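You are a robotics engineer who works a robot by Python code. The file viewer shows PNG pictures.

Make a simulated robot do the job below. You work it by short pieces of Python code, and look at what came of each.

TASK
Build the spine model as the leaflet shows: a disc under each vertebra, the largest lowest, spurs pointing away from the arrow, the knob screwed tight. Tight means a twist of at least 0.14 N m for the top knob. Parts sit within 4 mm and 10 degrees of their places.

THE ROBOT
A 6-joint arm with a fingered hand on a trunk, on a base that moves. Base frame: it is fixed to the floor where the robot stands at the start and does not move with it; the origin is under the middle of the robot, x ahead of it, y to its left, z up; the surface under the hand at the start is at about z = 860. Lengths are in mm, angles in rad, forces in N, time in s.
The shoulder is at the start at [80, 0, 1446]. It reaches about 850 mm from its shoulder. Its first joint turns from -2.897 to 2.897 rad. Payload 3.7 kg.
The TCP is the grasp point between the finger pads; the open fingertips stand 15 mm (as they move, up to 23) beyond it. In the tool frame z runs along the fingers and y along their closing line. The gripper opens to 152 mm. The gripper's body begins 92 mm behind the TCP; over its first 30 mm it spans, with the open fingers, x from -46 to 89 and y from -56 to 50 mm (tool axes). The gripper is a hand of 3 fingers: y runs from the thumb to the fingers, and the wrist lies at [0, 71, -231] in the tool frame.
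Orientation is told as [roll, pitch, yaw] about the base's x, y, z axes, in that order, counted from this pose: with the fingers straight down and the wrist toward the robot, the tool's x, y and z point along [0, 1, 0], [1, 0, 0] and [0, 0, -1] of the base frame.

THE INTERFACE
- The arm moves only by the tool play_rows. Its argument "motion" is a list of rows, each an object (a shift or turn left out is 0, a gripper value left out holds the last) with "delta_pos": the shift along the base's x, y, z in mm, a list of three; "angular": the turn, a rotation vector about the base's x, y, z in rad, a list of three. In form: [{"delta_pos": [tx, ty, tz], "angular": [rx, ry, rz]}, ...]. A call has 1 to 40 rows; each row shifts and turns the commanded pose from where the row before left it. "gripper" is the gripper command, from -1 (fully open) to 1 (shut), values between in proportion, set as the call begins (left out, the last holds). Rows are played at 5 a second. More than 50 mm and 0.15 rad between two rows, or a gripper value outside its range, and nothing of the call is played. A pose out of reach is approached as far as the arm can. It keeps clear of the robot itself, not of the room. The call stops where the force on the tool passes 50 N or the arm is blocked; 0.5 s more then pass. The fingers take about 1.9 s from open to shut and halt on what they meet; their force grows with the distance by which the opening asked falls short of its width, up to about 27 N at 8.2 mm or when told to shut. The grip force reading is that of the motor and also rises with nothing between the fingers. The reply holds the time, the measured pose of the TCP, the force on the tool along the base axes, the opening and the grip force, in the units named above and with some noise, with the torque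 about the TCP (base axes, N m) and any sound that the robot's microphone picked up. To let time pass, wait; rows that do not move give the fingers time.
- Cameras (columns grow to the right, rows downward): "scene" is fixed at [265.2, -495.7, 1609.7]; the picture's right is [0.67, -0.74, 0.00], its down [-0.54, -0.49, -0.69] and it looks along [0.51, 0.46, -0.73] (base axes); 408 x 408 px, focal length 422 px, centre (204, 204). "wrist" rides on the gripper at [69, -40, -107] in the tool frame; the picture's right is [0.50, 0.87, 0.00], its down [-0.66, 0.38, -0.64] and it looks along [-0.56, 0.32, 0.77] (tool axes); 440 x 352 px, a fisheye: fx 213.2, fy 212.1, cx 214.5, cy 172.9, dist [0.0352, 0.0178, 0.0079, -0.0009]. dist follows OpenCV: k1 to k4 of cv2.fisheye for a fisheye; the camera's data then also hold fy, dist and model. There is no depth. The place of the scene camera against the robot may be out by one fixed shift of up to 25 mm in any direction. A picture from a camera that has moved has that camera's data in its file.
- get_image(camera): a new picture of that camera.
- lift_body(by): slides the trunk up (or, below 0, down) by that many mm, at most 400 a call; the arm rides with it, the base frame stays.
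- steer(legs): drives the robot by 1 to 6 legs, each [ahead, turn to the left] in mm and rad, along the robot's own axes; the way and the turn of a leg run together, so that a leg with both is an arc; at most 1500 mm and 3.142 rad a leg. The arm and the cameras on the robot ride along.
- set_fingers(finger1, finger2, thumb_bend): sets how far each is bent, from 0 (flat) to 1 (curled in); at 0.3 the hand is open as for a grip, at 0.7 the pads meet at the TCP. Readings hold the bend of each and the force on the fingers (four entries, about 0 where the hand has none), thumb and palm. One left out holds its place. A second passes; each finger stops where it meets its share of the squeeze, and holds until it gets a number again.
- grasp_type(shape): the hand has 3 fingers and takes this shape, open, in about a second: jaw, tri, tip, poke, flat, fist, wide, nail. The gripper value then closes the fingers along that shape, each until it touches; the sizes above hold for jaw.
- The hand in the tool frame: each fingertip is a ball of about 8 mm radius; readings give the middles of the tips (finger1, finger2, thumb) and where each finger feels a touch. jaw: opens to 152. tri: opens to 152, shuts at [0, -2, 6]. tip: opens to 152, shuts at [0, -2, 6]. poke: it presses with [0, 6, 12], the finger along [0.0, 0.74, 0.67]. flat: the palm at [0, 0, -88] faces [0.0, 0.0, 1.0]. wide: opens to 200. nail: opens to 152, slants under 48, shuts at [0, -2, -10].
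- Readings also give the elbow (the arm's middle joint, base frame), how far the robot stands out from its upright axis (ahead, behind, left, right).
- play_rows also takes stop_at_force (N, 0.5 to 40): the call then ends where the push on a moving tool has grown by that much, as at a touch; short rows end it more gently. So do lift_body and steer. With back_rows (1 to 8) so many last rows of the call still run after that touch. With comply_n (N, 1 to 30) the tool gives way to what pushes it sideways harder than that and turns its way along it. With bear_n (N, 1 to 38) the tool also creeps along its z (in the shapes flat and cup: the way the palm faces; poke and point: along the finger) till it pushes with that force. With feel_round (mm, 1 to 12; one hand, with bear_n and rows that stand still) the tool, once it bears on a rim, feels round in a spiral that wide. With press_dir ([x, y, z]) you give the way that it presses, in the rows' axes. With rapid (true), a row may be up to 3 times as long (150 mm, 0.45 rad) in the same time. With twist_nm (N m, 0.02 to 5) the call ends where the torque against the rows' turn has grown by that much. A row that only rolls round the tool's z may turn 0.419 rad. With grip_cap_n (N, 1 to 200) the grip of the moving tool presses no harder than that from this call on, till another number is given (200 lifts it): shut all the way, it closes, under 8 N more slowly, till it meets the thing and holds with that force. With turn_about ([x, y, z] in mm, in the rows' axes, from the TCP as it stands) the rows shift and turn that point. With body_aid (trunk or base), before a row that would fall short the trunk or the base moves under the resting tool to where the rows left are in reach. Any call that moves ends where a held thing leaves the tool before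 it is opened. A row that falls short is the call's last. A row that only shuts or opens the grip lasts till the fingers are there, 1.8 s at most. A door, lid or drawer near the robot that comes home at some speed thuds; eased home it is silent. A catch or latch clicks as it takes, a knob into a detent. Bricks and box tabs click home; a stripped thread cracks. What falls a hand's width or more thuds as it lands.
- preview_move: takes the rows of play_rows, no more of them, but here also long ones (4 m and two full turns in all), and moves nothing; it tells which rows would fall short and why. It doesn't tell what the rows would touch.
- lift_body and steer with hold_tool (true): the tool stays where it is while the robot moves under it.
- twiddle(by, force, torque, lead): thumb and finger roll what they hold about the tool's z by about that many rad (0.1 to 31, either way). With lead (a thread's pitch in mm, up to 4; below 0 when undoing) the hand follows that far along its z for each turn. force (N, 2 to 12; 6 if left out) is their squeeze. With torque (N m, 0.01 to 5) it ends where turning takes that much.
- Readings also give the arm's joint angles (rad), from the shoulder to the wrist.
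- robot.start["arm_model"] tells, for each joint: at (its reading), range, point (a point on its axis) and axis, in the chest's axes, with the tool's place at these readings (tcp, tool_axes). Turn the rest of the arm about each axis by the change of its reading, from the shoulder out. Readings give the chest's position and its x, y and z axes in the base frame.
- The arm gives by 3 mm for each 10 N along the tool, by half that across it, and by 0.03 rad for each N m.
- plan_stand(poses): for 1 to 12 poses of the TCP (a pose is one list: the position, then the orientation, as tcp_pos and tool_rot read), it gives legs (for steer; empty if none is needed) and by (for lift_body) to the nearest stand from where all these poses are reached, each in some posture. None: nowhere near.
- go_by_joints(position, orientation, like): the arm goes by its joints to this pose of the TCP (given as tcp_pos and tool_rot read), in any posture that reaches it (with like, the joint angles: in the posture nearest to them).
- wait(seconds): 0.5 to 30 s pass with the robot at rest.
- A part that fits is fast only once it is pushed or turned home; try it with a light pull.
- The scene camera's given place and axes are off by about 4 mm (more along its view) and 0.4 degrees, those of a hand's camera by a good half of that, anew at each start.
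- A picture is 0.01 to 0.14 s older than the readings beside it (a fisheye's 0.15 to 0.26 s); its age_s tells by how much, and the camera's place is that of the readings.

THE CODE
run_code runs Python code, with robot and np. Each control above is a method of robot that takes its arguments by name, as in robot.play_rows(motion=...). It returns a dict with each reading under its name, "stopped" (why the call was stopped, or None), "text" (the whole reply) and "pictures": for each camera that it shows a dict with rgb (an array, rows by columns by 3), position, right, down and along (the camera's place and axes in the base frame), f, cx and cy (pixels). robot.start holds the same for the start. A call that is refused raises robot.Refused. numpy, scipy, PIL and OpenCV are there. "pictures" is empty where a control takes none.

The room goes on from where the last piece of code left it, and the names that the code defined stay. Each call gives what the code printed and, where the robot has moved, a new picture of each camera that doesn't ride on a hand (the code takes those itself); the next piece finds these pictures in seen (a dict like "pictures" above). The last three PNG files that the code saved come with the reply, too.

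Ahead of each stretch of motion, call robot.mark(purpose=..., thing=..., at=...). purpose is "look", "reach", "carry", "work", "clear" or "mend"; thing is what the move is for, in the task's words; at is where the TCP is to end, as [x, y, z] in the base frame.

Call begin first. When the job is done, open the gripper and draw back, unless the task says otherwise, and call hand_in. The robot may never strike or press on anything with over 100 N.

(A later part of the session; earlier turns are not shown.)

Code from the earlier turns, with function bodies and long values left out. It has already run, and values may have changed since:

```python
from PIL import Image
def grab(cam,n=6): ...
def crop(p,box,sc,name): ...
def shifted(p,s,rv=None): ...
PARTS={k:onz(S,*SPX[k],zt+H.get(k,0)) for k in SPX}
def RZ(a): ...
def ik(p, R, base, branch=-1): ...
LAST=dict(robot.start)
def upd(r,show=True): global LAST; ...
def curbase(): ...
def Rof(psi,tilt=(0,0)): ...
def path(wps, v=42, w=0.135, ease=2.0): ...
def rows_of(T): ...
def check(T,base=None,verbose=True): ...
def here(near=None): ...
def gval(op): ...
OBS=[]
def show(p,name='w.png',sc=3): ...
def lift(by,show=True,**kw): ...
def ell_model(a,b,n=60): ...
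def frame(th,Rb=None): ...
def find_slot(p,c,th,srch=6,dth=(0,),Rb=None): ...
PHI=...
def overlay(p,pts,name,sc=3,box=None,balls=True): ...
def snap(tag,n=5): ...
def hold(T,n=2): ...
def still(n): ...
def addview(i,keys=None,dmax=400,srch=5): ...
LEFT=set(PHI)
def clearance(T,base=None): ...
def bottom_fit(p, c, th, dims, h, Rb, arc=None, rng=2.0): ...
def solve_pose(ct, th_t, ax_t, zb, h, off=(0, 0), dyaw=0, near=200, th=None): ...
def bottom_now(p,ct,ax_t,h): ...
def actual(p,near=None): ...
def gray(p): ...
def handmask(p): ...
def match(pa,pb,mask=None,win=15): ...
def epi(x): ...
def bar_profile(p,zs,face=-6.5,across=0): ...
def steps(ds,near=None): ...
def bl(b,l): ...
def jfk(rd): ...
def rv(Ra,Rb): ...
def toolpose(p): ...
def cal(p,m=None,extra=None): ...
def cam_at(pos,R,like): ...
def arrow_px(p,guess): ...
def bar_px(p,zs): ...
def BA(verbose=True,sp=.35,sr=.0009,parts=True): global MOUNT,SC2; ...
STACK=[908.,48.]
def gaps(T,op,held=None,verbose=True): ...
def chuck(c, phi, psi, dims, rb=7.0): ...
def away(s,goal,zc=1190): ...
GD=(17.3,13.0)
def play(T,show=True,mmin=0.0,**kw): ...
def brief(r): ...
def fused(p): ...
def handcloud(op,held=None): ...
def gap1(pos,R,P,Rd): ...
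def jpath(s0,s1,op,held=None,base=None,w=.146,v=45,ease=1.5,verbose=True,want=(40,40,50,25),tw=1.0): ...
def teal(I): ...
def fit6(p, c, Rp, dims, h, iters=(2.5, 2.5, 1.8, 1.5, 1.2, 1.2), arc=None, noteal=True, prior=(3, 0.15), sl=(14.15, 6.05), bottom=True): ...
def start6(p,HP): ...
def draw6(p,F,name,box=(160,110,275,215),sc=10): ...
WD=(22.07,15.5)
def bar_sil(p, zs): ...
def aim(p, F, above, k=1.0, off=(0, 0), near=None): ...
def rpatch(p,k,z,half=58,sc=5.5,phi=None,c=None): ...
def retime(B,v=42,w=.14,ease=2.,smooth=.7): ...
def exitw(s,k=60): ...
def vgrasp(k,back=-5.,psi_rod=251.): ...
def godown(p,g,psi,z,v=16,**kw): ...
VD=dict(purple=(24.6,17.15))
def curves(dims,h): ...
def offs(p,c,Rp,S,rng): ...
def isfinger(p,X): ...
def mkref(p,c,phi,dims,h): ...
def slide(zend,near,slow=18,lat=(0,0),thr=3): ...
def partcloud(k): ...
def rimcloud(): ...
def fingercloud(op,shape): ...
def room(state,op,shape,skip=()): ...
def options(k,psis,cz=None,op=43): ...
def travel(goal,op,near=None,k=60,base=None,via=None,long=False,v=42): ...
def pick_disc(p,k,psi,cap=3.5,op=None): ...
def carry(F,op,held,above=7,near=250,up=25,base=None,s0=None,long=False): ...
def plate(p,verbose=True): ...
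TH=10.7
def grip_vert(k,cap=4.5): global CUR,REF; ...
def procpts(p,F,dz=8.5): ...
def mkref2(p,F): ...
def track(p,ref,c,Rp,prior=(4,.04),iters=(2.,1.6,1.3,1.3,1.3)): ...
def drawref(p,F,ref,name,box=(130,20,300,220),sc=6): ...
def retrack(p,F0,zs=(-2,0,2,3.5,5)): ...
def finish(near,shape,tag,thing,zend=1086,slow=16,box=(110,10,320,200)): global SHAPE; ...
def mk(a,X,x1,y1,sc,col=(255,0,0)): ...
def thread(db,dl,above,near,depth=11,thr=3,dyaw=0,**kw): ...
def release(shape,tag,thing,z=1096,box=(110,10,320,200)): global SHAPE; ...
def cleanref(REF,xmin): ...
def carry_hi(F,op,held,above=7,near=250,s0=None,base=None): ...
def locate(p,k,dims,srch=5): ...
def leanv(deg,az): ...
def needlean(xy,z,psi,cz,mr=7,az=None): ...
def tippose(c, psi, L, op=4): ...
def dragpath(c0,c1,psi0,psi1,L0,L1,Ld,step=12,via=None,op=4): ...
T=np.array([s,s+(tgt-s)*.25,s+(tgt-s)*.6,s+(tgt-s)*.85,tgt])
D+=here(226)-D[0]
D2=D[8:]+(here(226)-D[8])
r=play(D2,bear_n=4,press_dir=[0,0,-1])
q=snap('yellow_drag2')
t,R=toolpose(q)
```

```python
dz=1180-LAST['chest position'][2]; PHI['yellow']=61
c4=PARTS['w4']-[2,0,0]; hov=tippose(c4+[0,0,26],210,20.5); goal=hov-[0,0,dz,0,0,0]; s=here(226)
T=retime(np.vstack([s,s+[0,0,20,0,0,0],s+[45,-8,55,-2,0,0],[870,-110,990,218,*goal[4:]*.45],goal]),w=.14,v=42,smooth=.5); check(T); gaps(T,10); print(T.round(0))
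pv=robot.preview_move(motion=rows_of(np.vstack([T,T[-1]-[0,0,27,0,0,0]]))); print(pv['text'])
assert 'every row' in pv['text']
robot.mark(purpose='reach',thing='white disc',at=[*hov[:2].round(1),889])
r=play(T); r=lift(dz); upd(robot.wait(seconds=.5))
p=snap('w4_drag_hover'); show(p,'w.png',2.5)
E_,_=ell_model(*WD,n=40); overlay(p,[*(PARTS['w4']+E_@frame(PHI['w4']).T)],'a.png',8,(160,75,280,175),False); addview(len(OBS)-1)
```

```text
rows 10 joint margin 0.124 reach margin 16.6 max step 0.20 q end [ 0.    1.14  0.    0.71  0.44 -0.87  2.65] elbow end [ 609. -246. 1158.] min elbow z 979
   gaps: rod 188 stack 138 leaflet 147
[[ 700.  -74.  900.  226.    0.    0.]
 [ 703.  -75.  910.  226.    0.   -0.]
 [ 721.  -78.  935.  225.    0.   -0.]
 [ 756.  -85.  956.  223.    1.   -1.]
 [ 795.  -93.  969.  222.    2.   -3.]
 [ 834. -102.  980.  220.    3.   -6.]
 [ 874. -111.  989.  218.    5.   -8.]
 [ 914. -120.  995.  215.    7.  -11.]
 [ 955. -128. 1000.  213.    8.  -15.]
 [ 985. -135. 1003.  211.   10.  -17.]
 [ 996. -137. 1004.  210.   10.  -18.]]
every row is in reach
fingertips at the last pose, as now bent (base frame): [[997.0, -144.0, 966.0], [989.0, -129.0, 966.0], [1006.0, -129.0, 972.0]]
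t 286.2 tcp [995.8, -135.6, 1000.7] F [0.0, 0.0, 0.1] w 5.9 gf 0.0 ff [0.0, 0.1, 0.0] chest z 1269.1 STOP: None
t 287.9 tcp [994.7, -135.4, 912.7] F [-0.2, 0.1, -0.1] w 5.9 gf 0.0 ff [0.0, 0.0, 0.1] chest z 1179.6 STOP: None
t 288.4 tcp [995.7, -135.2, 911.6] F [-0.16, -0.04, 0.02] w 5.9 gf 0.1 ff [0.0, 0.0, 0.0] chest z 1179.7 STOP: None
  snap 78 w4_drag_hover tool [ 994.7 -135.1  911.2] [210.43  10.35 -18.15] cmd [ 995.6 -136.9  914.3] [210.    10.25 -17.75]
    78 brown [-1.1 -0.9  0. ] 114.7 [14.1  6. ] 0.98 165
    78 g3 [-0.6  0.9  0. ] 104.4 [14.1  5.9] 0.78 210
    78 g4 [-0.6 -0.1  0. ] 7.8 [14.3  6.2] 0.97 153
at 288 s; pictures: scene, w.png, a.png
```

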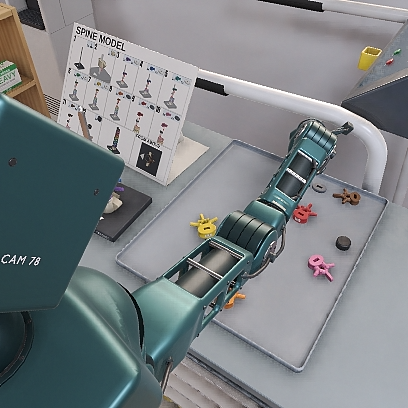

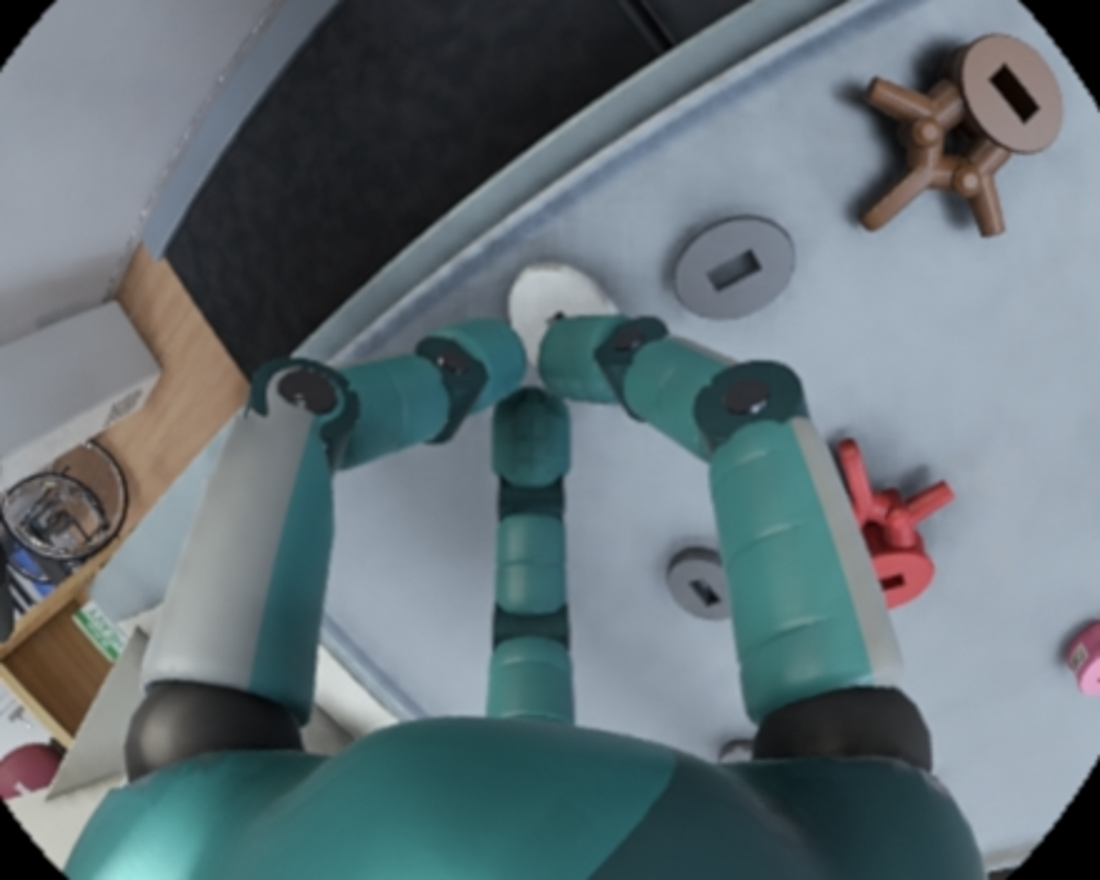

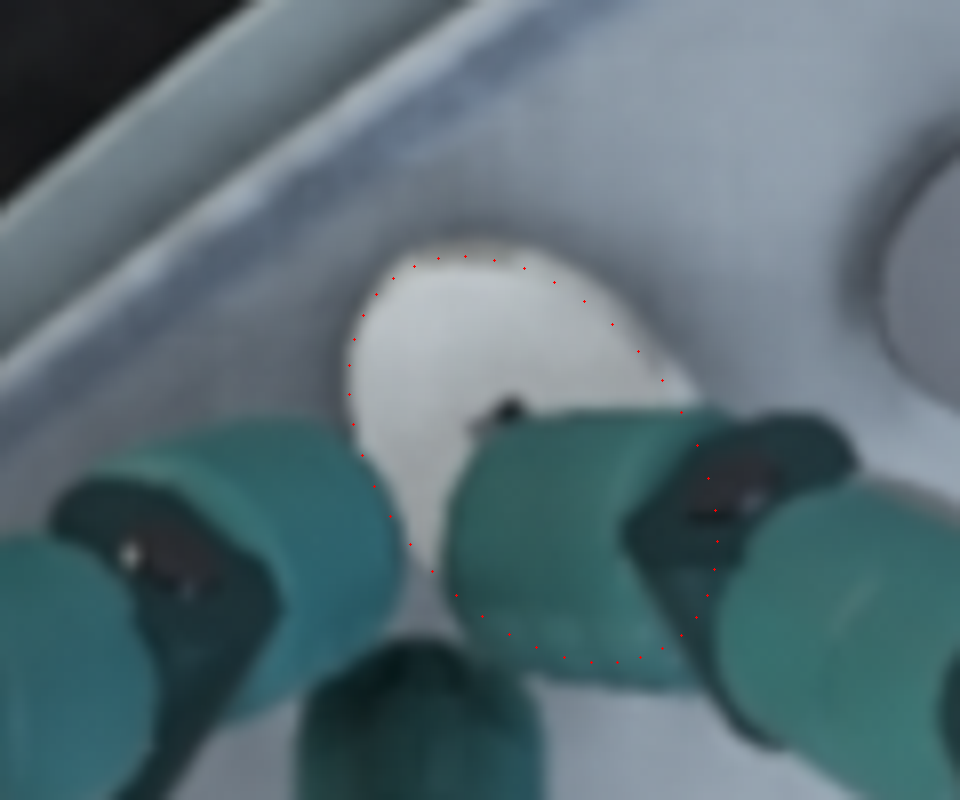

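```python
print(LAST['fingertips'])
act=actual(p,210); off=here(210)-act; c4=PARTS['w4']+[-1.3,2.3,0]; ex=np.r_[0,0,0,0,leanv(1.5,300)]
tgt=tippose(c4+[0,0,2.6],210,20.5)+off*[1,1,1,0,0,0]+ex
s=here(210); T=np.array([s,s+(tgt-s)*.25,s+(tgt-s)*.6,s+(tgt-s)*.85,tgt]); r=play(T,stop_at_force=3)
r=play(still(5),bear_n=4,press_dir=[0,0,-1]); print(r['fingertips'])
D=dragpath(c4,[885,-58],210,238,20.5,3,125,step=11); D+=here(210)-D[0]; check(D); print(D[-1].round(1))
if sum(r['finger forces'][:2])>1.5:
    robot.mark(purpose='carry',thing='white disc',at=D[-1,:3].round(1).tolist())
    r=play(D,bear_n=4,press_dir=[0,0,-1])
q=snap('w4_drag2'); crop(q,(130,60,300,220),6,'a.png')
```

```text
[[10.1, 6.5, 5.8], [-9.5, 5.4, 6.3], [-0.2, -11.1, 6.0]]
t 289.7 tcp [995.1, -134.0, 890.5] F [0.1, -0.2, 0.1] w 5.9 gf 0.0 ff [0.0, 0.1, 0.1] chest z 1179.7 STOP: None
t 291.1 tcp [998.0, -134.8, 890.6] F [-0.45, 0.26, 3.01] w 4.2 gf 0.1 ff [1.1, 3.4, 0.1] chest z 1180.7 STOP: None
   | touch: [[2.7, 7.0, 11.3], [-4.4, 7.7, 14.3], -]
[[8.3, 3.1, 6.0], [-8.3, 5.2, 5.3], [-0.2, -11.1, 6.0]]
rows 15 joint margin 0.384 reach margin 14.1 max step 0.05 q end [-0.15  1.09  0.    0.86  0.46 -1.36  2.45] elbow end [ 594. -199. 1054.] min elbow z 1054
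[885.7 -60.1 890.4 238.    1.2  -2.3]
t 294.5 tcp [885.5, -60.3, 889.1] F [-0.1, -0.8, 4.4] w 4.6 gf 0.1 ff [0.0, 4.5, 0.1] chest z 1180.7 STOP: None
   | touch: [-, [-5.2, 8.9, 15.6], -]
  snap 79 w4_drag2 tool [885.6 -60.2 889.5] [238.08   1.59  -2.7 ] cmd [885.7 -60.1 890. ] [238.     1.25  -2.34]
at 295 s; pictures: scene, a.png
```

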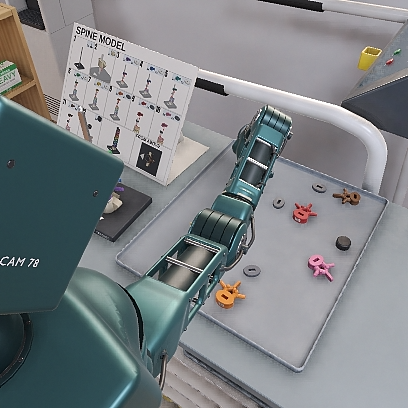

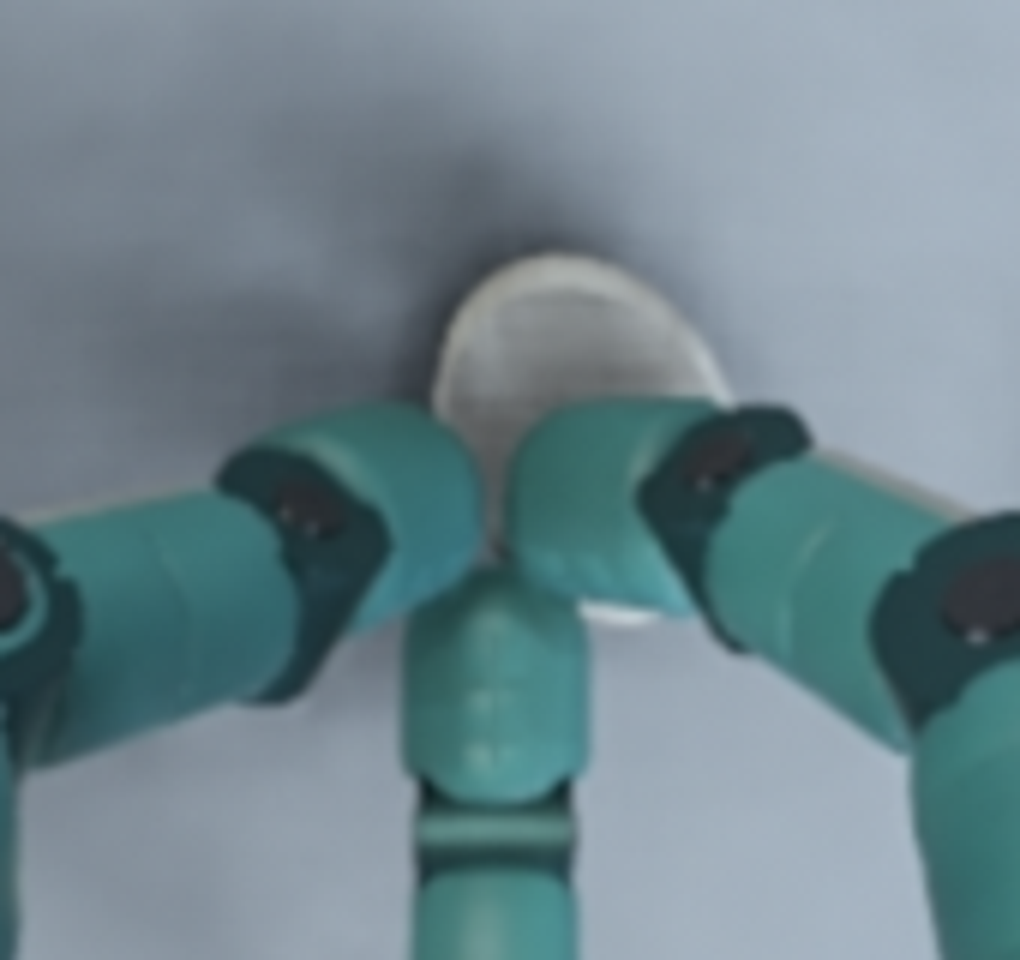

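```python
s=here(238); goal=np.array([890,-66,907,218,0,0.])
robot.mark(purpose='reach',thing='white disc',at=[890,-66,863])
T=path([s,s+[0,0,8,-1,0,0],goal],v=20,w=.13,ease=1.2); r=play(T)
r=upd(robot.grasp_type(shape='nail')); SHAPE='nail'
p=snap('w4_hover'); PARTS['w4']=np.array([890,-68,872.7])
f=find_slot(p,PARTS['w4'],110,9,range(-30,31,5)); PARTS['w4']=f['c'].copy(); PHI['w4']=f['th']; f,e=locate(p,'w4',WD); show(p,'w.png',2.5); print(PARTS['w4'],PHI['w4'])
options('w4',range(212,236,4))
```

```text
t 295.8 tcp [889.8, -63.8, 903.5] F [-0.1, 0.4, 0.0] w 4.1 gf 0.0 ff [0.0, 0.0, 0.0] chest z 1179.7 STOP: None
t 296.7 tcp [889.9, -63.6, 903.6] F [0.0, 0.6, -0.3] w 141.4 gf 0.0 ff [0.0, 0.0, 0.1] chest z 1179.7 STOP: None
  snap 80 w4_hover tool [890.2 -64.3 903.8] [218.44  -0.03  -0.32] cmd [890. -66. 907.] [218.   0.   0.]
   w4 slot [0. 0. 0.] th 110.7 [14.1  6.1] q 0.94 | ell [-0.  -0.2  0. ] th 111.9 [22.12 15.59] q 0.83
[888.60328405 -69.92831528 872.7       ] 110.69984875743349
212 rod yaw 292 r 25.5 margin 0.09 0.07 reach 28 {'g3': 2.4}
216 rod yaw 296 r 25.5 margin 0.17 0.14 reach 27 {'g3': 3.0}
220 rod yaw 300 r 25.5 margin 0.24 0.22 reach 26 {'g3': 4.0}
224 rod yaw 304 r 25.6 margin 0.32 0.29 reach 25 {'g3': 5.2}
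228 rod yaw 308 r 25.6 margin 0.40 0.36 reach 24 {'g3': 6.8}
232 rod yaw 312 r 25.6 margin 0.47 0.43 reach 22 {'g3': 8.6}
at 297 s; pictures: scene, w.png
```

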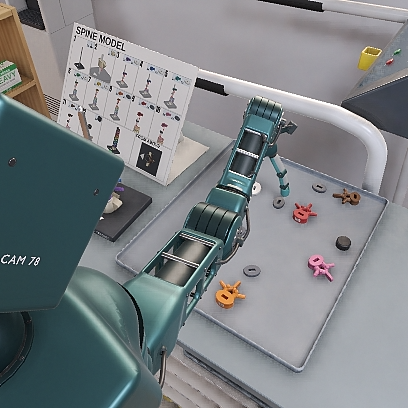

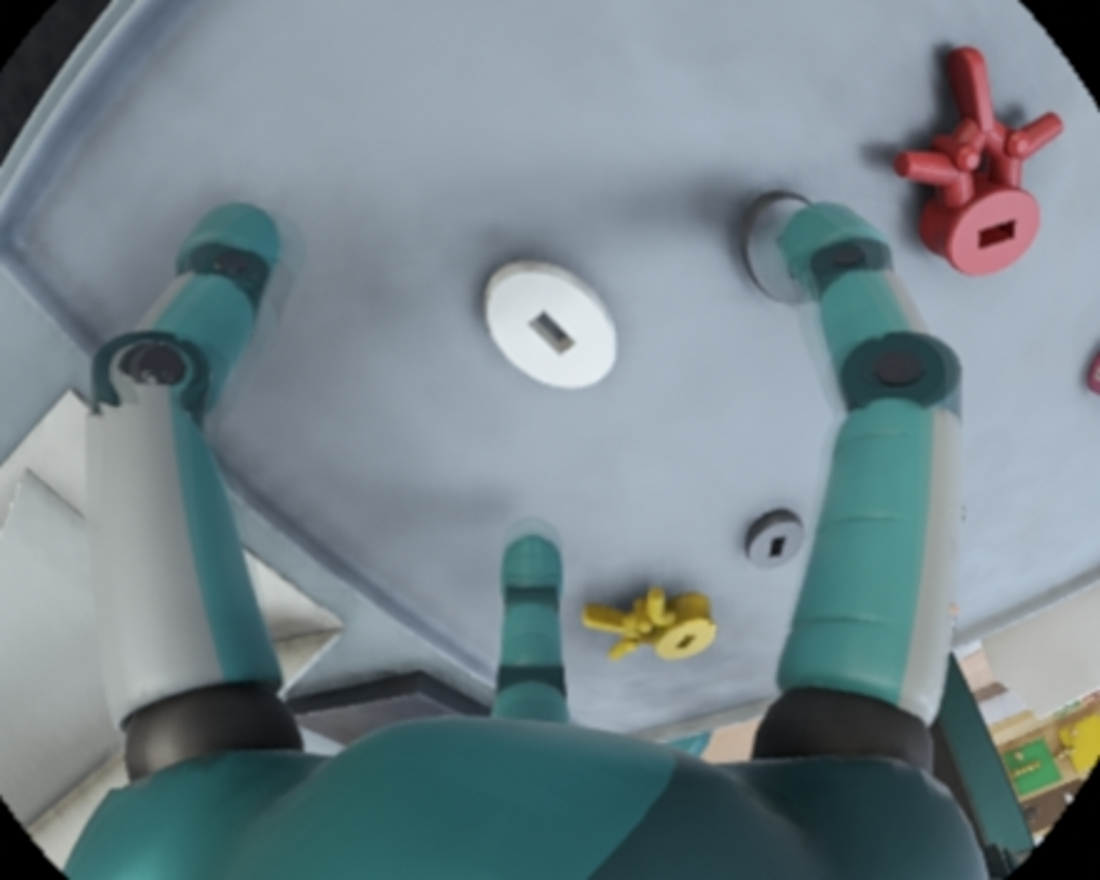

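```python
def pick_disc2(p,k,psi,op,cap=3.5,zmid=891,n=8,hh=8):
    dims=WD if k[0]=='w' else GD
    g,rr=chuck(PARTS[k],PHI[k],psi,dims,rb=7.5); near=here(psi)[3]; s=here(near)
    tgt=s+(np.array([*g,865.2,psi,0,0])-actual(p,near))*[1,1,1,1,.7,.7]; mid=tgt+[0,0,zmid-865.2,0,0,0]
    if n:
        r=play(np.array([s+(mid-s)*u for u in np.linspace(0,1,n+1)]),gripper=gval(op),grip_cap_n=200)
        if r['grip_width']>op+4: r=play(still(2))
        r=play(path([mid,tgt],v=14,ease=1.5))
    else:
        mid=tgt.copy(); mid[2]=tgt[2]+(s[2]-tgt[2])*.55; r=play(path([s,mid,tgt],v=14,w=.1,ease=1.5))
    r=play(still(4),bear_n=3); print(r['fingertips'])
    r=play(still(5),gripper=1,grip_cap_n=cap,bear_n=3); print(r['fingertips'])
    q=snap(k+'_grip')
    F=fit6(q,PARTS[k],RZ(np.radians(PHI[k])),dims,hh,iters=(3,2.5,1.8,1.5,1.2,1.2),prior=(.6,.03)); draw6(q,F,'a.png',(140,100,295,225),7); LEFT.discard(k); return F
PHI['w4']=111.2
F0=pick_disc2(p,'w4',218,43)
```

```text
t 299.0 tcp [891.2, -67.1, 891.1] F [-0.3, 0.0, -0.5] w 49.7 gf 0.1 ff [0.0, 0.0, 0.0] chest z 1179.7 STOP: None
t 299.7 tcp [891.2, -67.0, 891.2] F [0.06, 0.0, 0.26] w 40.6 gf 0.1 ff [0.1, 0.1, 0.0] chest z 1179.7 STOP: None
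t 300.8 tcp [889.1, -66.4, 864.6] F [-0.5, 0.3, -0.1] w 41.0 gf 0.0 ff [0.0, 0.0, 0.1] chest z 1179.7 STOP: None
t 302.1 tcp [888.6, -67.6, 863.1] F [-0.08, 0.03, 1.9] w 42.4 gf 0.0 ff [1.9, 0.8, 0.0] chest z 1179.7 STOP: None
   | touch: [[20.5, 13.7, -1.4], [-22.1, 13.1, -2.4], -]
[[25.0, 14.9, -10.2], [-25.7, 15.5, -9.8], [-0.3, -30.1, -10.7]]
t 303.3 tcp [888.3, -67.6, 862.6] F [0.26, -0.17, 3.26] w 35.8 gf 3.0 ff [3.3, 3.1, 1.0] chest z 1179.6 STOP: None
   | touch: [[17.3, 11.0, -7.6], [-18.2, 13.4, -6.4], [2.4, -17.1, -10.8]]
[[23.0, 12.7, -11.1], [-22.4, 13.1, -10.9], [-0.1, -24.7, -10.4]]
  snap 81 w4_grip tool [889.3 -67.7 862.4] [217.9    0.01  -0.28] cmd [890.2 -68.9 862.9] [217.56   0.02   0.22]
   fit6 ct [  0.97   3.7  -10.13] lean [-0.7 -0.1] th -107.6 q 0.80 sd [0.16 0.17 0.31] [0.4 0.5 0.6]
at 303 s; pictures: scene, a.png
```

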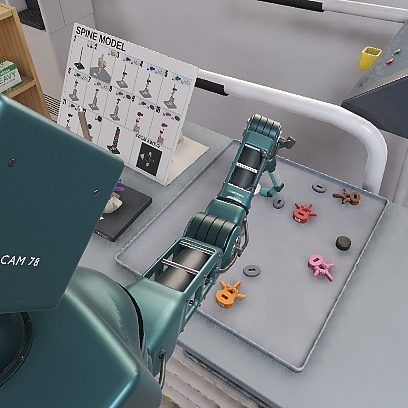

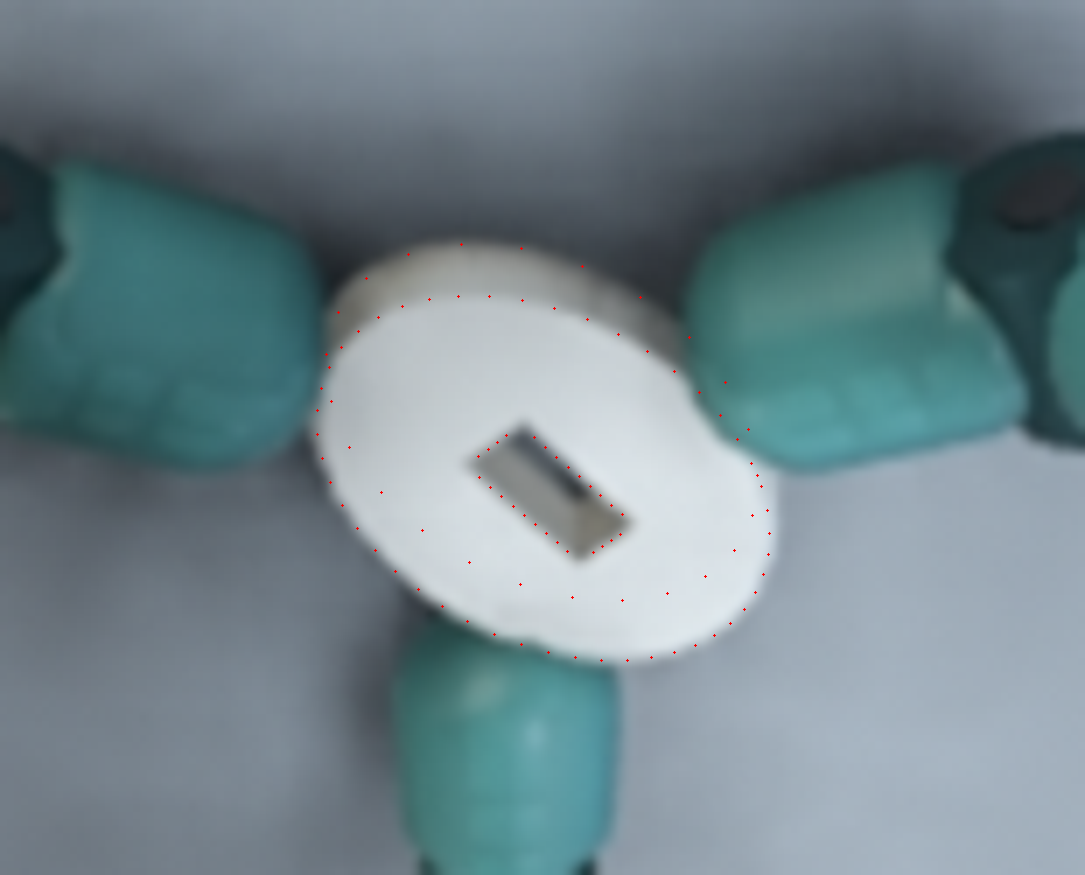

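```python
F0['th']+=180; F0['ax']=np.array([0,0,1.]); dz=1476-LAST['chest position'][2]
T=carry_hi(F0,36,(24,-2),s0=here(218)+[0,0,dz,0,0,0],base=(*curbase()[:3],1472),near=280); print(T[-1].round(1))
robot.mark(purpose='carry',thing='white disc',at=[float(T[-1,0]),float(T[-1,1]),1086])
r=lift(dz)
if r['stopped'] is None and r['grip_width']>30:
    T=carry_hi(F0,36,(24,-2),near=280); r=play(hold(T,3))
    p=snap('w4_over'); c,Rp=start6(p,F0); F=fit6(p,c,Rp,WD,8); draw6(p,F,'a.png',(140,90,295,225),7)
    bottom_now(p,F['ct'],F['ax'],8); plate(p); bs,u=bar_sil(p,np.arange(1060,1125,10.)); print(bs.round(2),frame(TH).T@u)
```

```text
rows 13 joint margin 0.130 reach margin 27.1 max step 0.11 q end [-0.71  0.83  0.    1.38  0.68 -1.85  2.25] elbow end [ 472.  -84. 1269.] min elbow z 1269
   gaps: rod 13 stack 149 leaflet 121
[ 591.9  151.4 1166.7  298.     0.     0. ]
t 307.2 tcp [888.7, -67.8, 1156.8] F [1.1, 0.2, 0.6] w 36.0 gf 3.5 ff [2.2, 1.7, 1.0] chest z 1477.5 STOP: None
   | touch: [[15.6, 10.2, -10.0], [-14.4, 13.2, -9.1], [2.4, -18.5, -10.3]]
rows 13 joint margin 0.138 reach margin 25.6 max step 0.12 q end [-0.7   0.82  0.    1.38  0.68 -1.84  2.23] elbow end [ 471.  -84. 1272.] min elbow z 1272
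   gaps: rod 13 stack 149 leaflet 121
t 310.9 tcp [591.3, 152.6, 1165.1] F [-0.1, -0.33, -0.24] w 36.0 gf 3.5 ff [2.0, 1.7, 1.1] chest z 1477.6 STOP: None
   | touch: [[16.1, 10.6, -11.2], [-14.8, 11.9, -8.9], [2.5, -18.8, -9.8]]
  snap 82 w4_over tool [ 590.9  153.4 1165.5] [298.16   0.15   0.13] cmd [ 591.9  151.4 1166.7] [298.01   0.     0.  ]
   fit6 ct [  1.44   3.46 -10.71] lean [-0.5 -0.5] th 71.8 q 0.74 sd [0.19 0.21 0.37] [0.5 0.5 0.6]
   underside: back 0.05 left 2.45 above tip 6.3 | bore leans back -0.72 left 0.55 deg
   plate back -1.84 left 1.55 turn -0.03 grow -1.30 [24, 25, 15, 10]
[[1060.     -0.22   -0.02    9.33]
 [1070.      0.78    1.18    6.24]
 [1080.     -0.79    0.21    8.16]
 [1090.     -0.44    0.18   23.28]
 [1100.     -0.09    0.73   20.32]
 [1110.      0.69    2.15   28.63]
 [1120.     -0.25    0.08   66.57]] [ 0.76894085 -0.63931992]
at 311 s; pictures: scene, a.png
```

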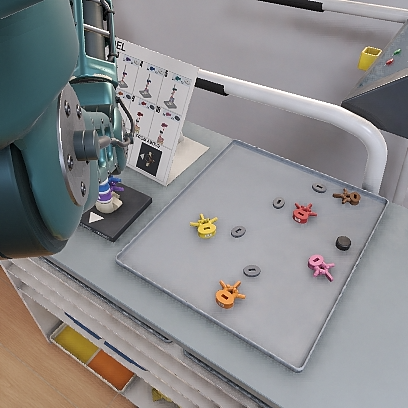

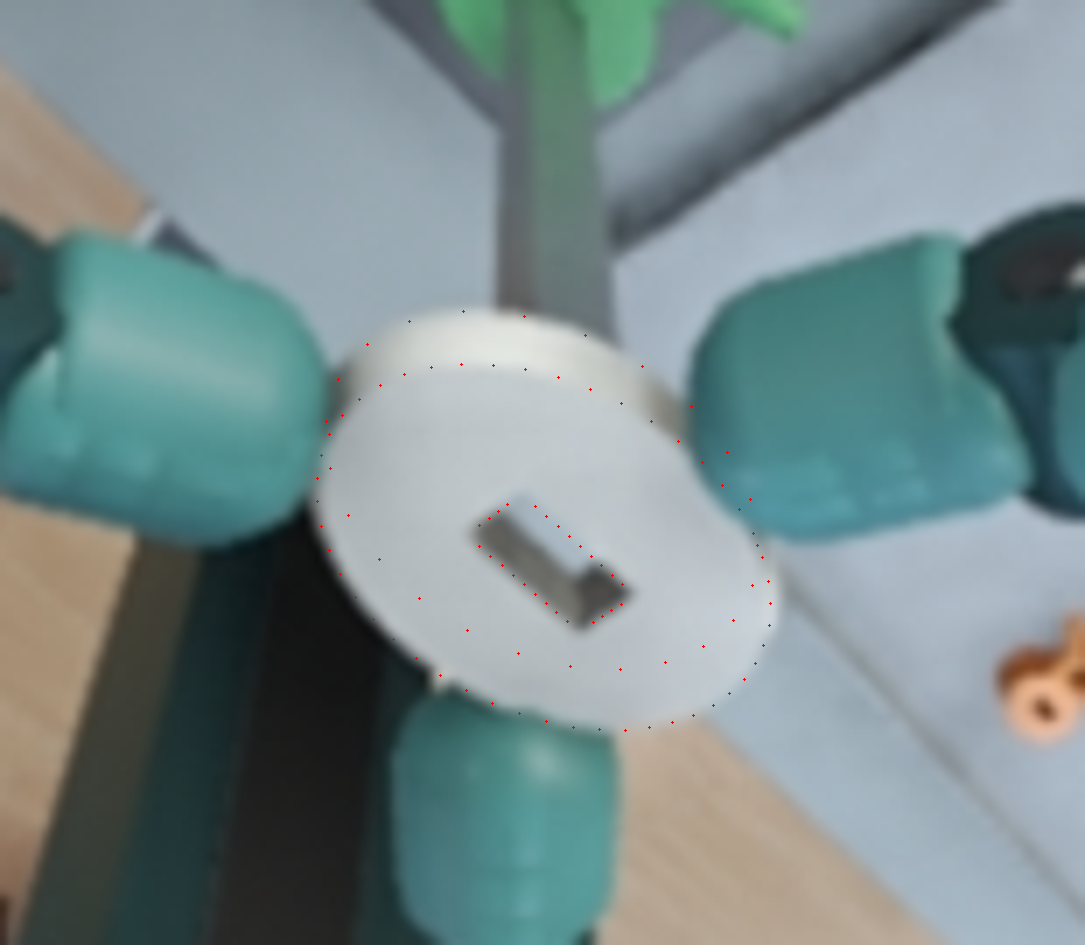

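```python
r=thread(-.25,-2.3,6.3,298,dyaw=.5)
p=snap('w4_in'); c,Rp=start6(p,F); F2=fit6(p,c,Rp,WD,8); draw6(p,F2,'a.png',(140,90,295,225),7); bottom_now(p,F2['ct'],F2['ax'],8); print(bar_sil(p,np.arange(1070,1115,10.))[0].round(2))
```

```text
t 313.6 tcp [590.8, 150.6, 1147.4] F [-0.14, -0.32, -0.33] w 36.0 gf 3.9 ff [2.1, 1.7, 1.0] chest z 1477.6 STOP: None
   | touch: [[15.9, 10.4, -10.5], [-14.3, 11.5, -9.4], [2.1, -19.2, -9.6]]
  snap 83 w4_in tool [ 590.8  151.8 1147.6] [298.63   0.18   0.15] cmd [ 592.   149.1 1148.2] [298.51   0.     0.  ]
   fit6 ct [  1.5    3.35 -10.97] lean [ 0.2 -0.3] th 71.4 q 0.69 sd [0.19 0.22 0.38] [0.4 0.6 0.7]
   underside: back -0.27 left 1.09 above tip -11.3 | bore leans back 0.01 left 0.53 deg
[[1070.     -1.18    1.24    6.13]
 [1080.     -0.95    0.15   41.05]
 [1090.     -0.17    1.34   24.9 ]
 [1100.     -0.49    0.47   28.09]
 [1110.     -0.69   -0.36   60.52]]
at 314 s; pictures: scene, a.png
```

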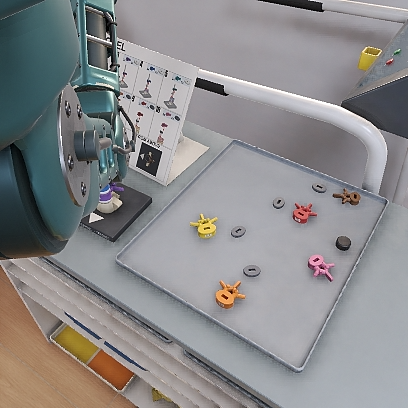

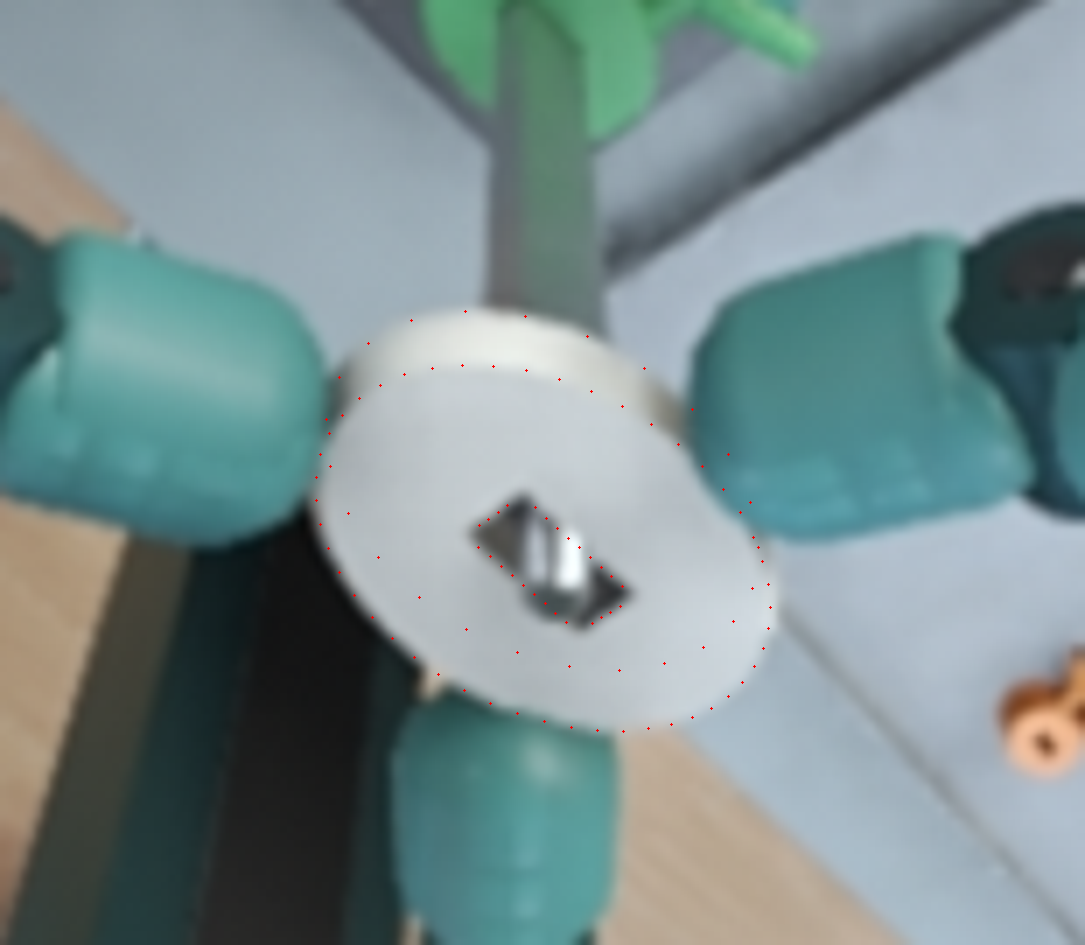

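```python
r=slide(1086,298,slow=16,lat=(-.1,-.45))
if r['stopped'] is None:
    p=release('jaw','w4_rel','white disc'); STACK[0]=1033
    f=find_slot(cal(OBS[80]),PARTS['yellow'],61,8,range(-20,21,5)); print(f['c'],f['th'],f['q'],f['dims'])
    f=find_slot(p,PARTS['yellow'],61,8,range(-20,21,5)); print(f['c'],f['th'],f['q'],f['dims'])
    Sc=shifted(grab('scene',6),SC2[:3],SC2[3:]); Image.fromarray(np.hstack([rpatch(pp,'yellow',883.5,half=50,sc=4.5) for pp in (Sc,cal(OBS[80]),p)])).save('a.png')
```

```text
t 315.1 tcp [590.8, 150.6, 1130.3] F [-0.4, 1.1, 0.2] w 36.5 gf 3.7 ff [2.1, 1.2, 1.3] chest z 1477.6 STOP: None
   | touch: [[15.9, 10.3, -10.6], [-15.0, 12.4, -11.1], [1.8, -18.4, -11.1]]
t 316.9 tcp [591.4, 151.3, 1084.4] F [0.4, 0.3, 0.5] w 35.8 gf 3.7 ff [2.1, 1.1, 1.2] chest z 1477.6 STOP: None
   | touch: [[15.5, 9.6, -12.2], [-15.3, 12.1, -10.5], [1.9, -18.6, -11.2]]
t 317.8 tcp [591.3, 151.2, 1084.5] F [0.0, -0.5, -0.4] w 146.3 gf 0.0 ff [0.0, 0.0, 0.0] chest z 1477.6 STOP: None
heard None
  snap 84 w4_rel tool [ 590.6  151.4 1084.8] [298.68   0.17   0.2 ] cmd [ 592.   148.7 1086. ] [298.51   0.     0.  ]
[705.58046673 -74.8372659  883.5       ] 57.64787375876798 0.8434051534973072 [13.24562321  5.40346028]
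[703.18912073 -73.22201646 883.5       ] 58.68711535501786 0.9073995267072645 [13.50842369  4.91810291]
at 318 s; pictures: scene, b.png, a.png
```

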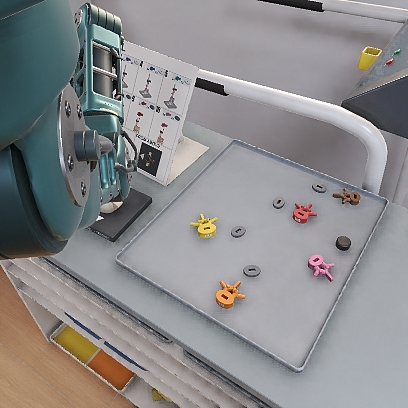

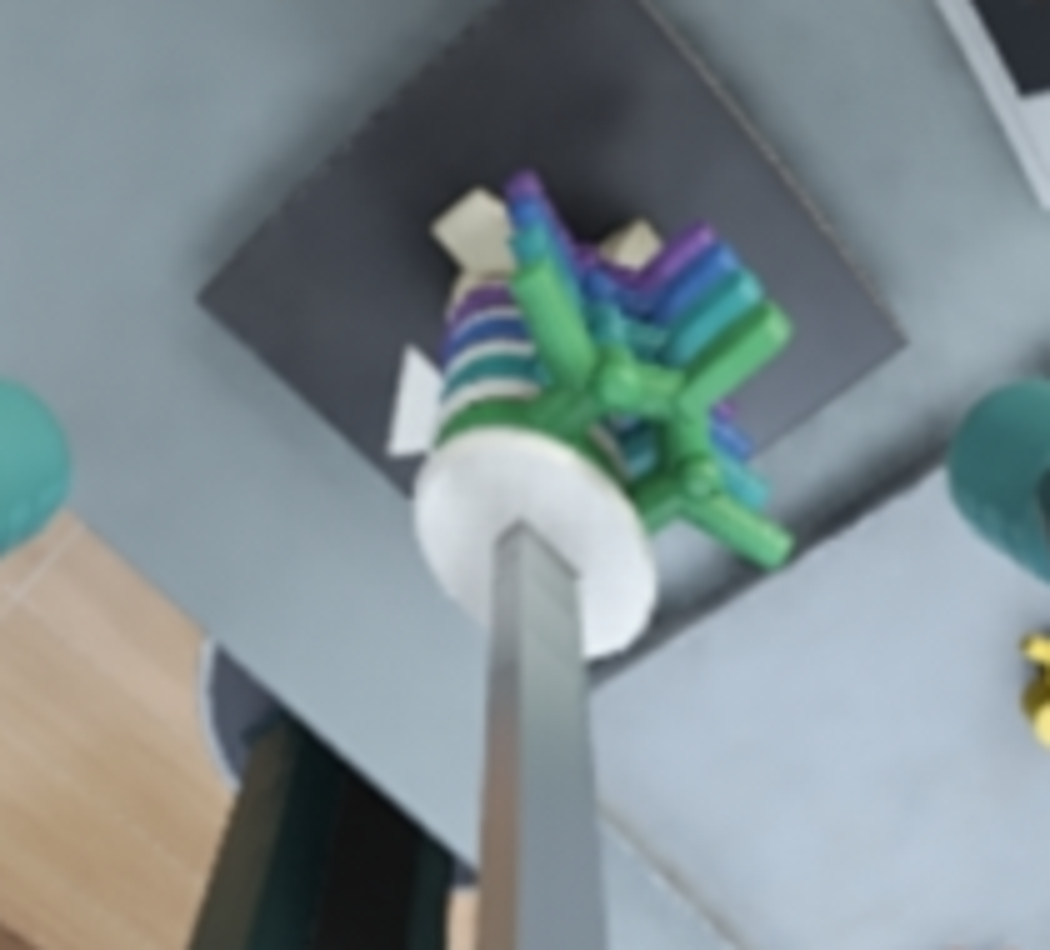

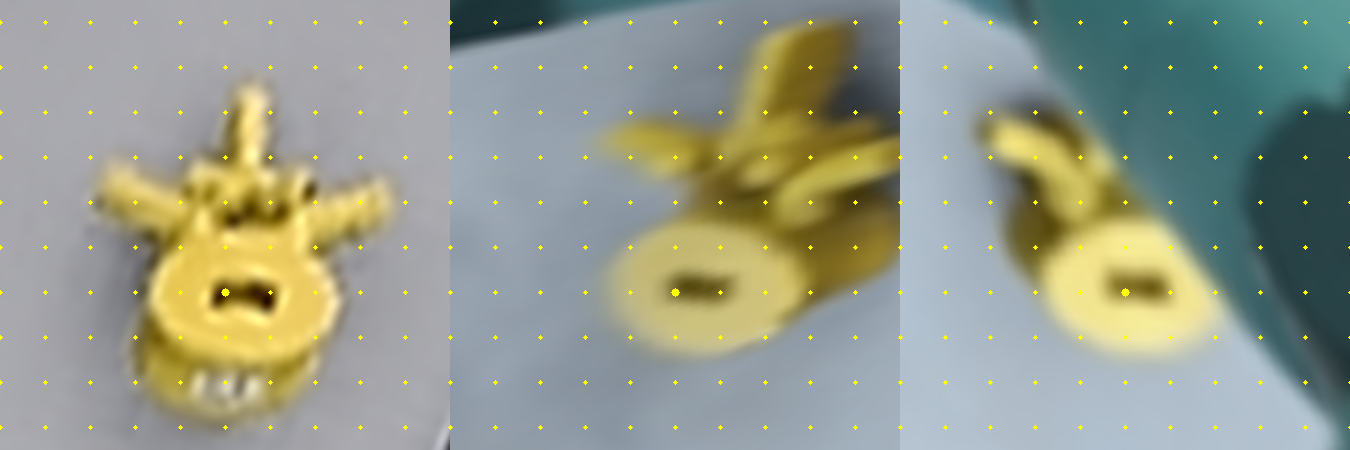

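```python
PARTS['yellow']=np.array([704.3,-74.2,883.3]); PHI['yellow']=58.2
g,psi=vgrasp('yellow',back=-4); b=curbase(); print(psi,[np.round(ik(np.r_[g,z],Rof(psi),b)[1:3],2) for z in (882,920)],room(np.r_[g,882.5,psi,0,0],46,'jaw',skip=('yellow',)))
T=travel([*g,919,psi],46,near=298); print(T.round(0))
pv=robot.preview_move(motion=rows_of(np.vstack([T,T[-1]-[0,0,38,0,0,0]]))); print(pv['text'])
```

```text
298.5 [array([ 0.57, 10.02]), array([ 0.4 , 32.47])] {}
rows 11 joint margin 0.322 reach margin 27.5 max step 0.24 q end [-0.18  0.58  0.    0.89  0.69 -1.61  1.37] elbow end [ 492. -221. 1211.] min elbow z 1210
   gaps: rod 12 stack 24 leaflet 81
   gaps: rod 11 stack 24 leaflet 113
[[ 592.  149. 1086.  299.    0.    0.]
 [ 602.  148. 1089.  299.    0.    0.]
 [ 632.  148. 1096.  299.    0.    0.]
 [ 672.  142. 1093.  299.    0.    0.]
 [ 689.  114. 1072.  299.    0.    0.]
 [ 691.   80. 1049.  299.    0.    0.]
 [ 694.   46. 1025.  299.    0.    0.]
 [ 696.   12. 1002.  299.    0.    0.]
 [ 698.  -22.  979.  299.    0.    0.]
 [ 701.  -53.  952.  299.    0.    0.]
 [ 702.  -72.  927.  299.    0.    0.]
 [ 702.  -78.  919.  298.    0.    0.]]
every row is in reach
fingertips at the last pose, as now bent (base frame): [[783.0, -78.0, 872.0], [659.0, -146.0, 872.0], [662.0, -5.0, 873.0]]
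at 318 s; pictures: scene
```

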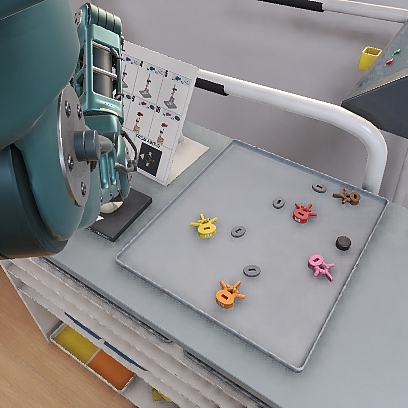

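```python
T=travel([*g,919,psi],46,near=298,via=np.array([698,45,1066,298.5,0,0])); print(gaps(T,130))
robot.mark(purpose='reach',thing='yellow vertebra',at=[*g.round(1),882])
r=play(T[:3]); r=play(hold(T[2:],2),gripper=gval(46),grip_cap_n=200)
p=snap('yellow_hover'); f,e=locate(p,'yellow',VD['yellow']); show(p,'w.png',2.5); print(LAST['fingertips'])
```

```text
rows 12 joint margin 0.256 reach margin 29.2 max step 0.21 q end [-0.18  0.58  0.    0.89  0.69 -1.61  1.37] elbow end [ 492. -221. 1211.] min elbow z 1210
   gaps: rod 12 stack 39 leaflet 88
   gaps: rod 11 stack 38 leaflet 123
   gaps: rod 12 stack 19 leaflet 90
(np.float64(12.162239604997922), np.float64(18.820446499739102), np.float64(89.99916651273656))
t 318.8 tcp [626.8, 149.8, 1094.2] F [-0.2, 0.3, -0.4] w 151.1 gf 0.1 ff [0.0, 0.0, 0.0] chest z 1477.6 STOP: None
t 321.5 tcp [700.8, -76.3, 917.4] F [-0.07, -0.06, 0.01] w 45.0 gf 0.0 ff [0.1, 0.0, 0.1] chest z 1477.6 STOP: None
  snap 85 yellow_hover tool [700.5 -76.4 917.7] [298.71   0.17   0.16] cmd [702.2 -77.6 919. ] [298.5   0.    0. ]
   yellow slot [-0.1 -0.   0. ] th 56.9 [13.9  6.1] q 0.93 | ell [ 0.1 -0.   0. ] th 57.3 [20.57 14.38] q 0.76
[[27.6, 15.9, 6.0], [-27.8, 14.7, 5.7], [0.3, -30.8, 6.2]]
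at 322 s; pictures: scene, w.png
```

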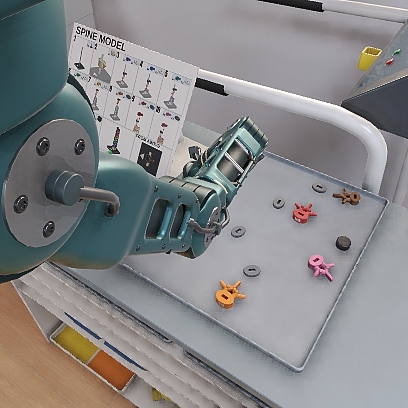

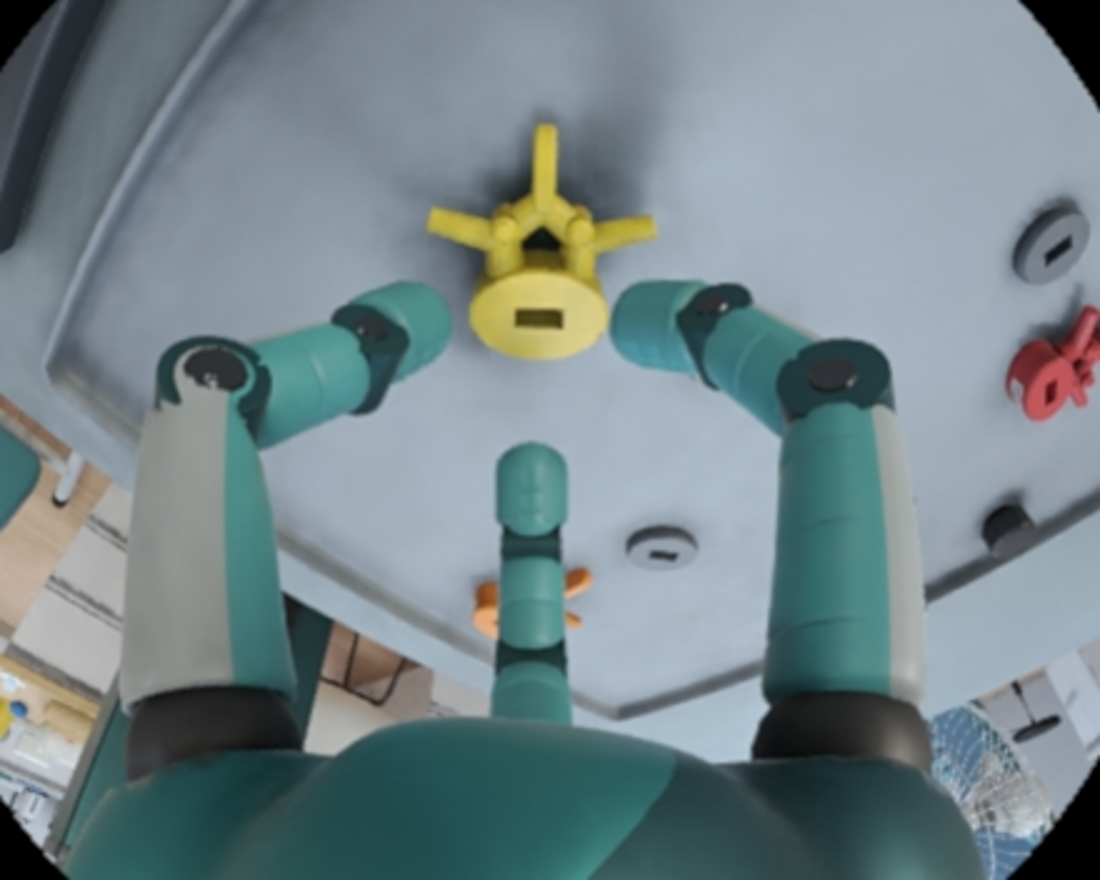

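```python
PARTS['yellow']=f['c'].copy(); PHI['yellow']=57.1; VD['yellow']=(20.3,14.5)
g,psi=vgrasp('yellow',back=-3.8,psi_rod=251.5); r=godown(p,g,psi,881.8,stop_at_force=3)
if r['stopped'] is None:
    q,F0=grip_vert('yellow',cap=3.3); REF=mkref2(q,F0); cleanref(REF,VD['yellow'][1]+7); drawref(q,F0,REF,'a.png')
    if 24<LAST['grip_width']<36 and abs(F0['th']-119)<3:
        G=dict(F0); G['ct']=np.r_[F0['ct'][:2],4.5]; G['ax']=np.array([0,0,1.])
        T=carry(G,34,(25,24),above=6,near=275); print(T[-1].round(1))
        robot.mark(purpose='carry',thing='yellow vertebra',at=[float(T[-1,0]),float(T[-1,1]),1086])
        r=play(hold(T,3))
        p=snap('yellow_over'); F=retrack(p,F0); drawref(p,F,REF,'b.png'); bottom_now(p,F['ct'],F['ax'],F['h']); plate(p)
```

```text
t 323.5 tcp [702.3, -75.8, 881.9] F [-0.3, 0.8, 0.5] w 45.0 gf 0.0 ff [0.1, 0.1, 0.0] chest z 1477.6 STOP: None
t 325.2 tcp [702.0, -75.8, 881.6] F [-0.05, -0.04, 0.09] w 32.1 gf 3.2 ff [3.7, 2.2, 3.3] chest z 1477.6 STOP: None
   | touch: [[16.5, 9.8, 6.5], [-12.0, 7.2, 6.2], [-0.2, -19.3, 6.6]]
[[22.2, 12.7, 5.6], [-18.3, 9.6, 5.7], [0.6, -24.9, 6.0]]
  snap 86 yellow_grip tool [701.9 -76.8 882.5] [298.21   0.1    0.28] cmd [703.3 -78.3 883.1] [297.69  -0.12  -0.11]
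   moved [-2.2 -2.3  0. ] 1.7 [14.04  6.09]
   in hand [ 0.16 -0.16 -0.83] 120.6
   ref {'slot': 26, 'top': 57, 'bot': 68}
rows 13 joint margin 0.065 reach margin 11.3 max step 0.21 q end [-0.78  0.76  0.    1.62  0.19 -1.71  2.94] elbow end [ 446.  -81. 1256.] min elbow z 1200
   gaps: rod 12 stack 91 leaflet 134
    [41.314  0.14 ] max tilt 0
[ 594.3  148.5 1191.1  249.9    0.     0. ]
t 328.5 tcp [594.1, 150.8, 1189.3] F [0.12, 0.1, -0.63] w 32.2 gf 2.6 ff [3.2, 2.3, 3.0] chest z 1477.6 STOP: None
   | touch: [[16.0, 10.3, 6.2], [-11.4, 7.0, 5.8], [0.3, -18.4, 6.2]]
  snap 87 yellow_over tool [ 593.3  150.6 1189.3] [250.22   0.41  -0.33] cmd [ 594.3  148.5 1191.1] [249.87   0.     0.  ]
   start z 0 off 0.26
   track ct [ 0.52 -0.15 -0.67] lean [-0.5  0.6] th 120.8 {'slot': (26, 0.89), 'top': (57, 0.78), 'bot': (68, 0.87)}
   underside: back -0.07 left 1.96 above tip 9.3 | bore leans back -0.30 left 0.10 deg
   plate back -1.39 left 0.70 turn -0.17 grow -0.60 [19, 15, 18, 26]
at 329 s; pictures: scene, a.png, b.png
```

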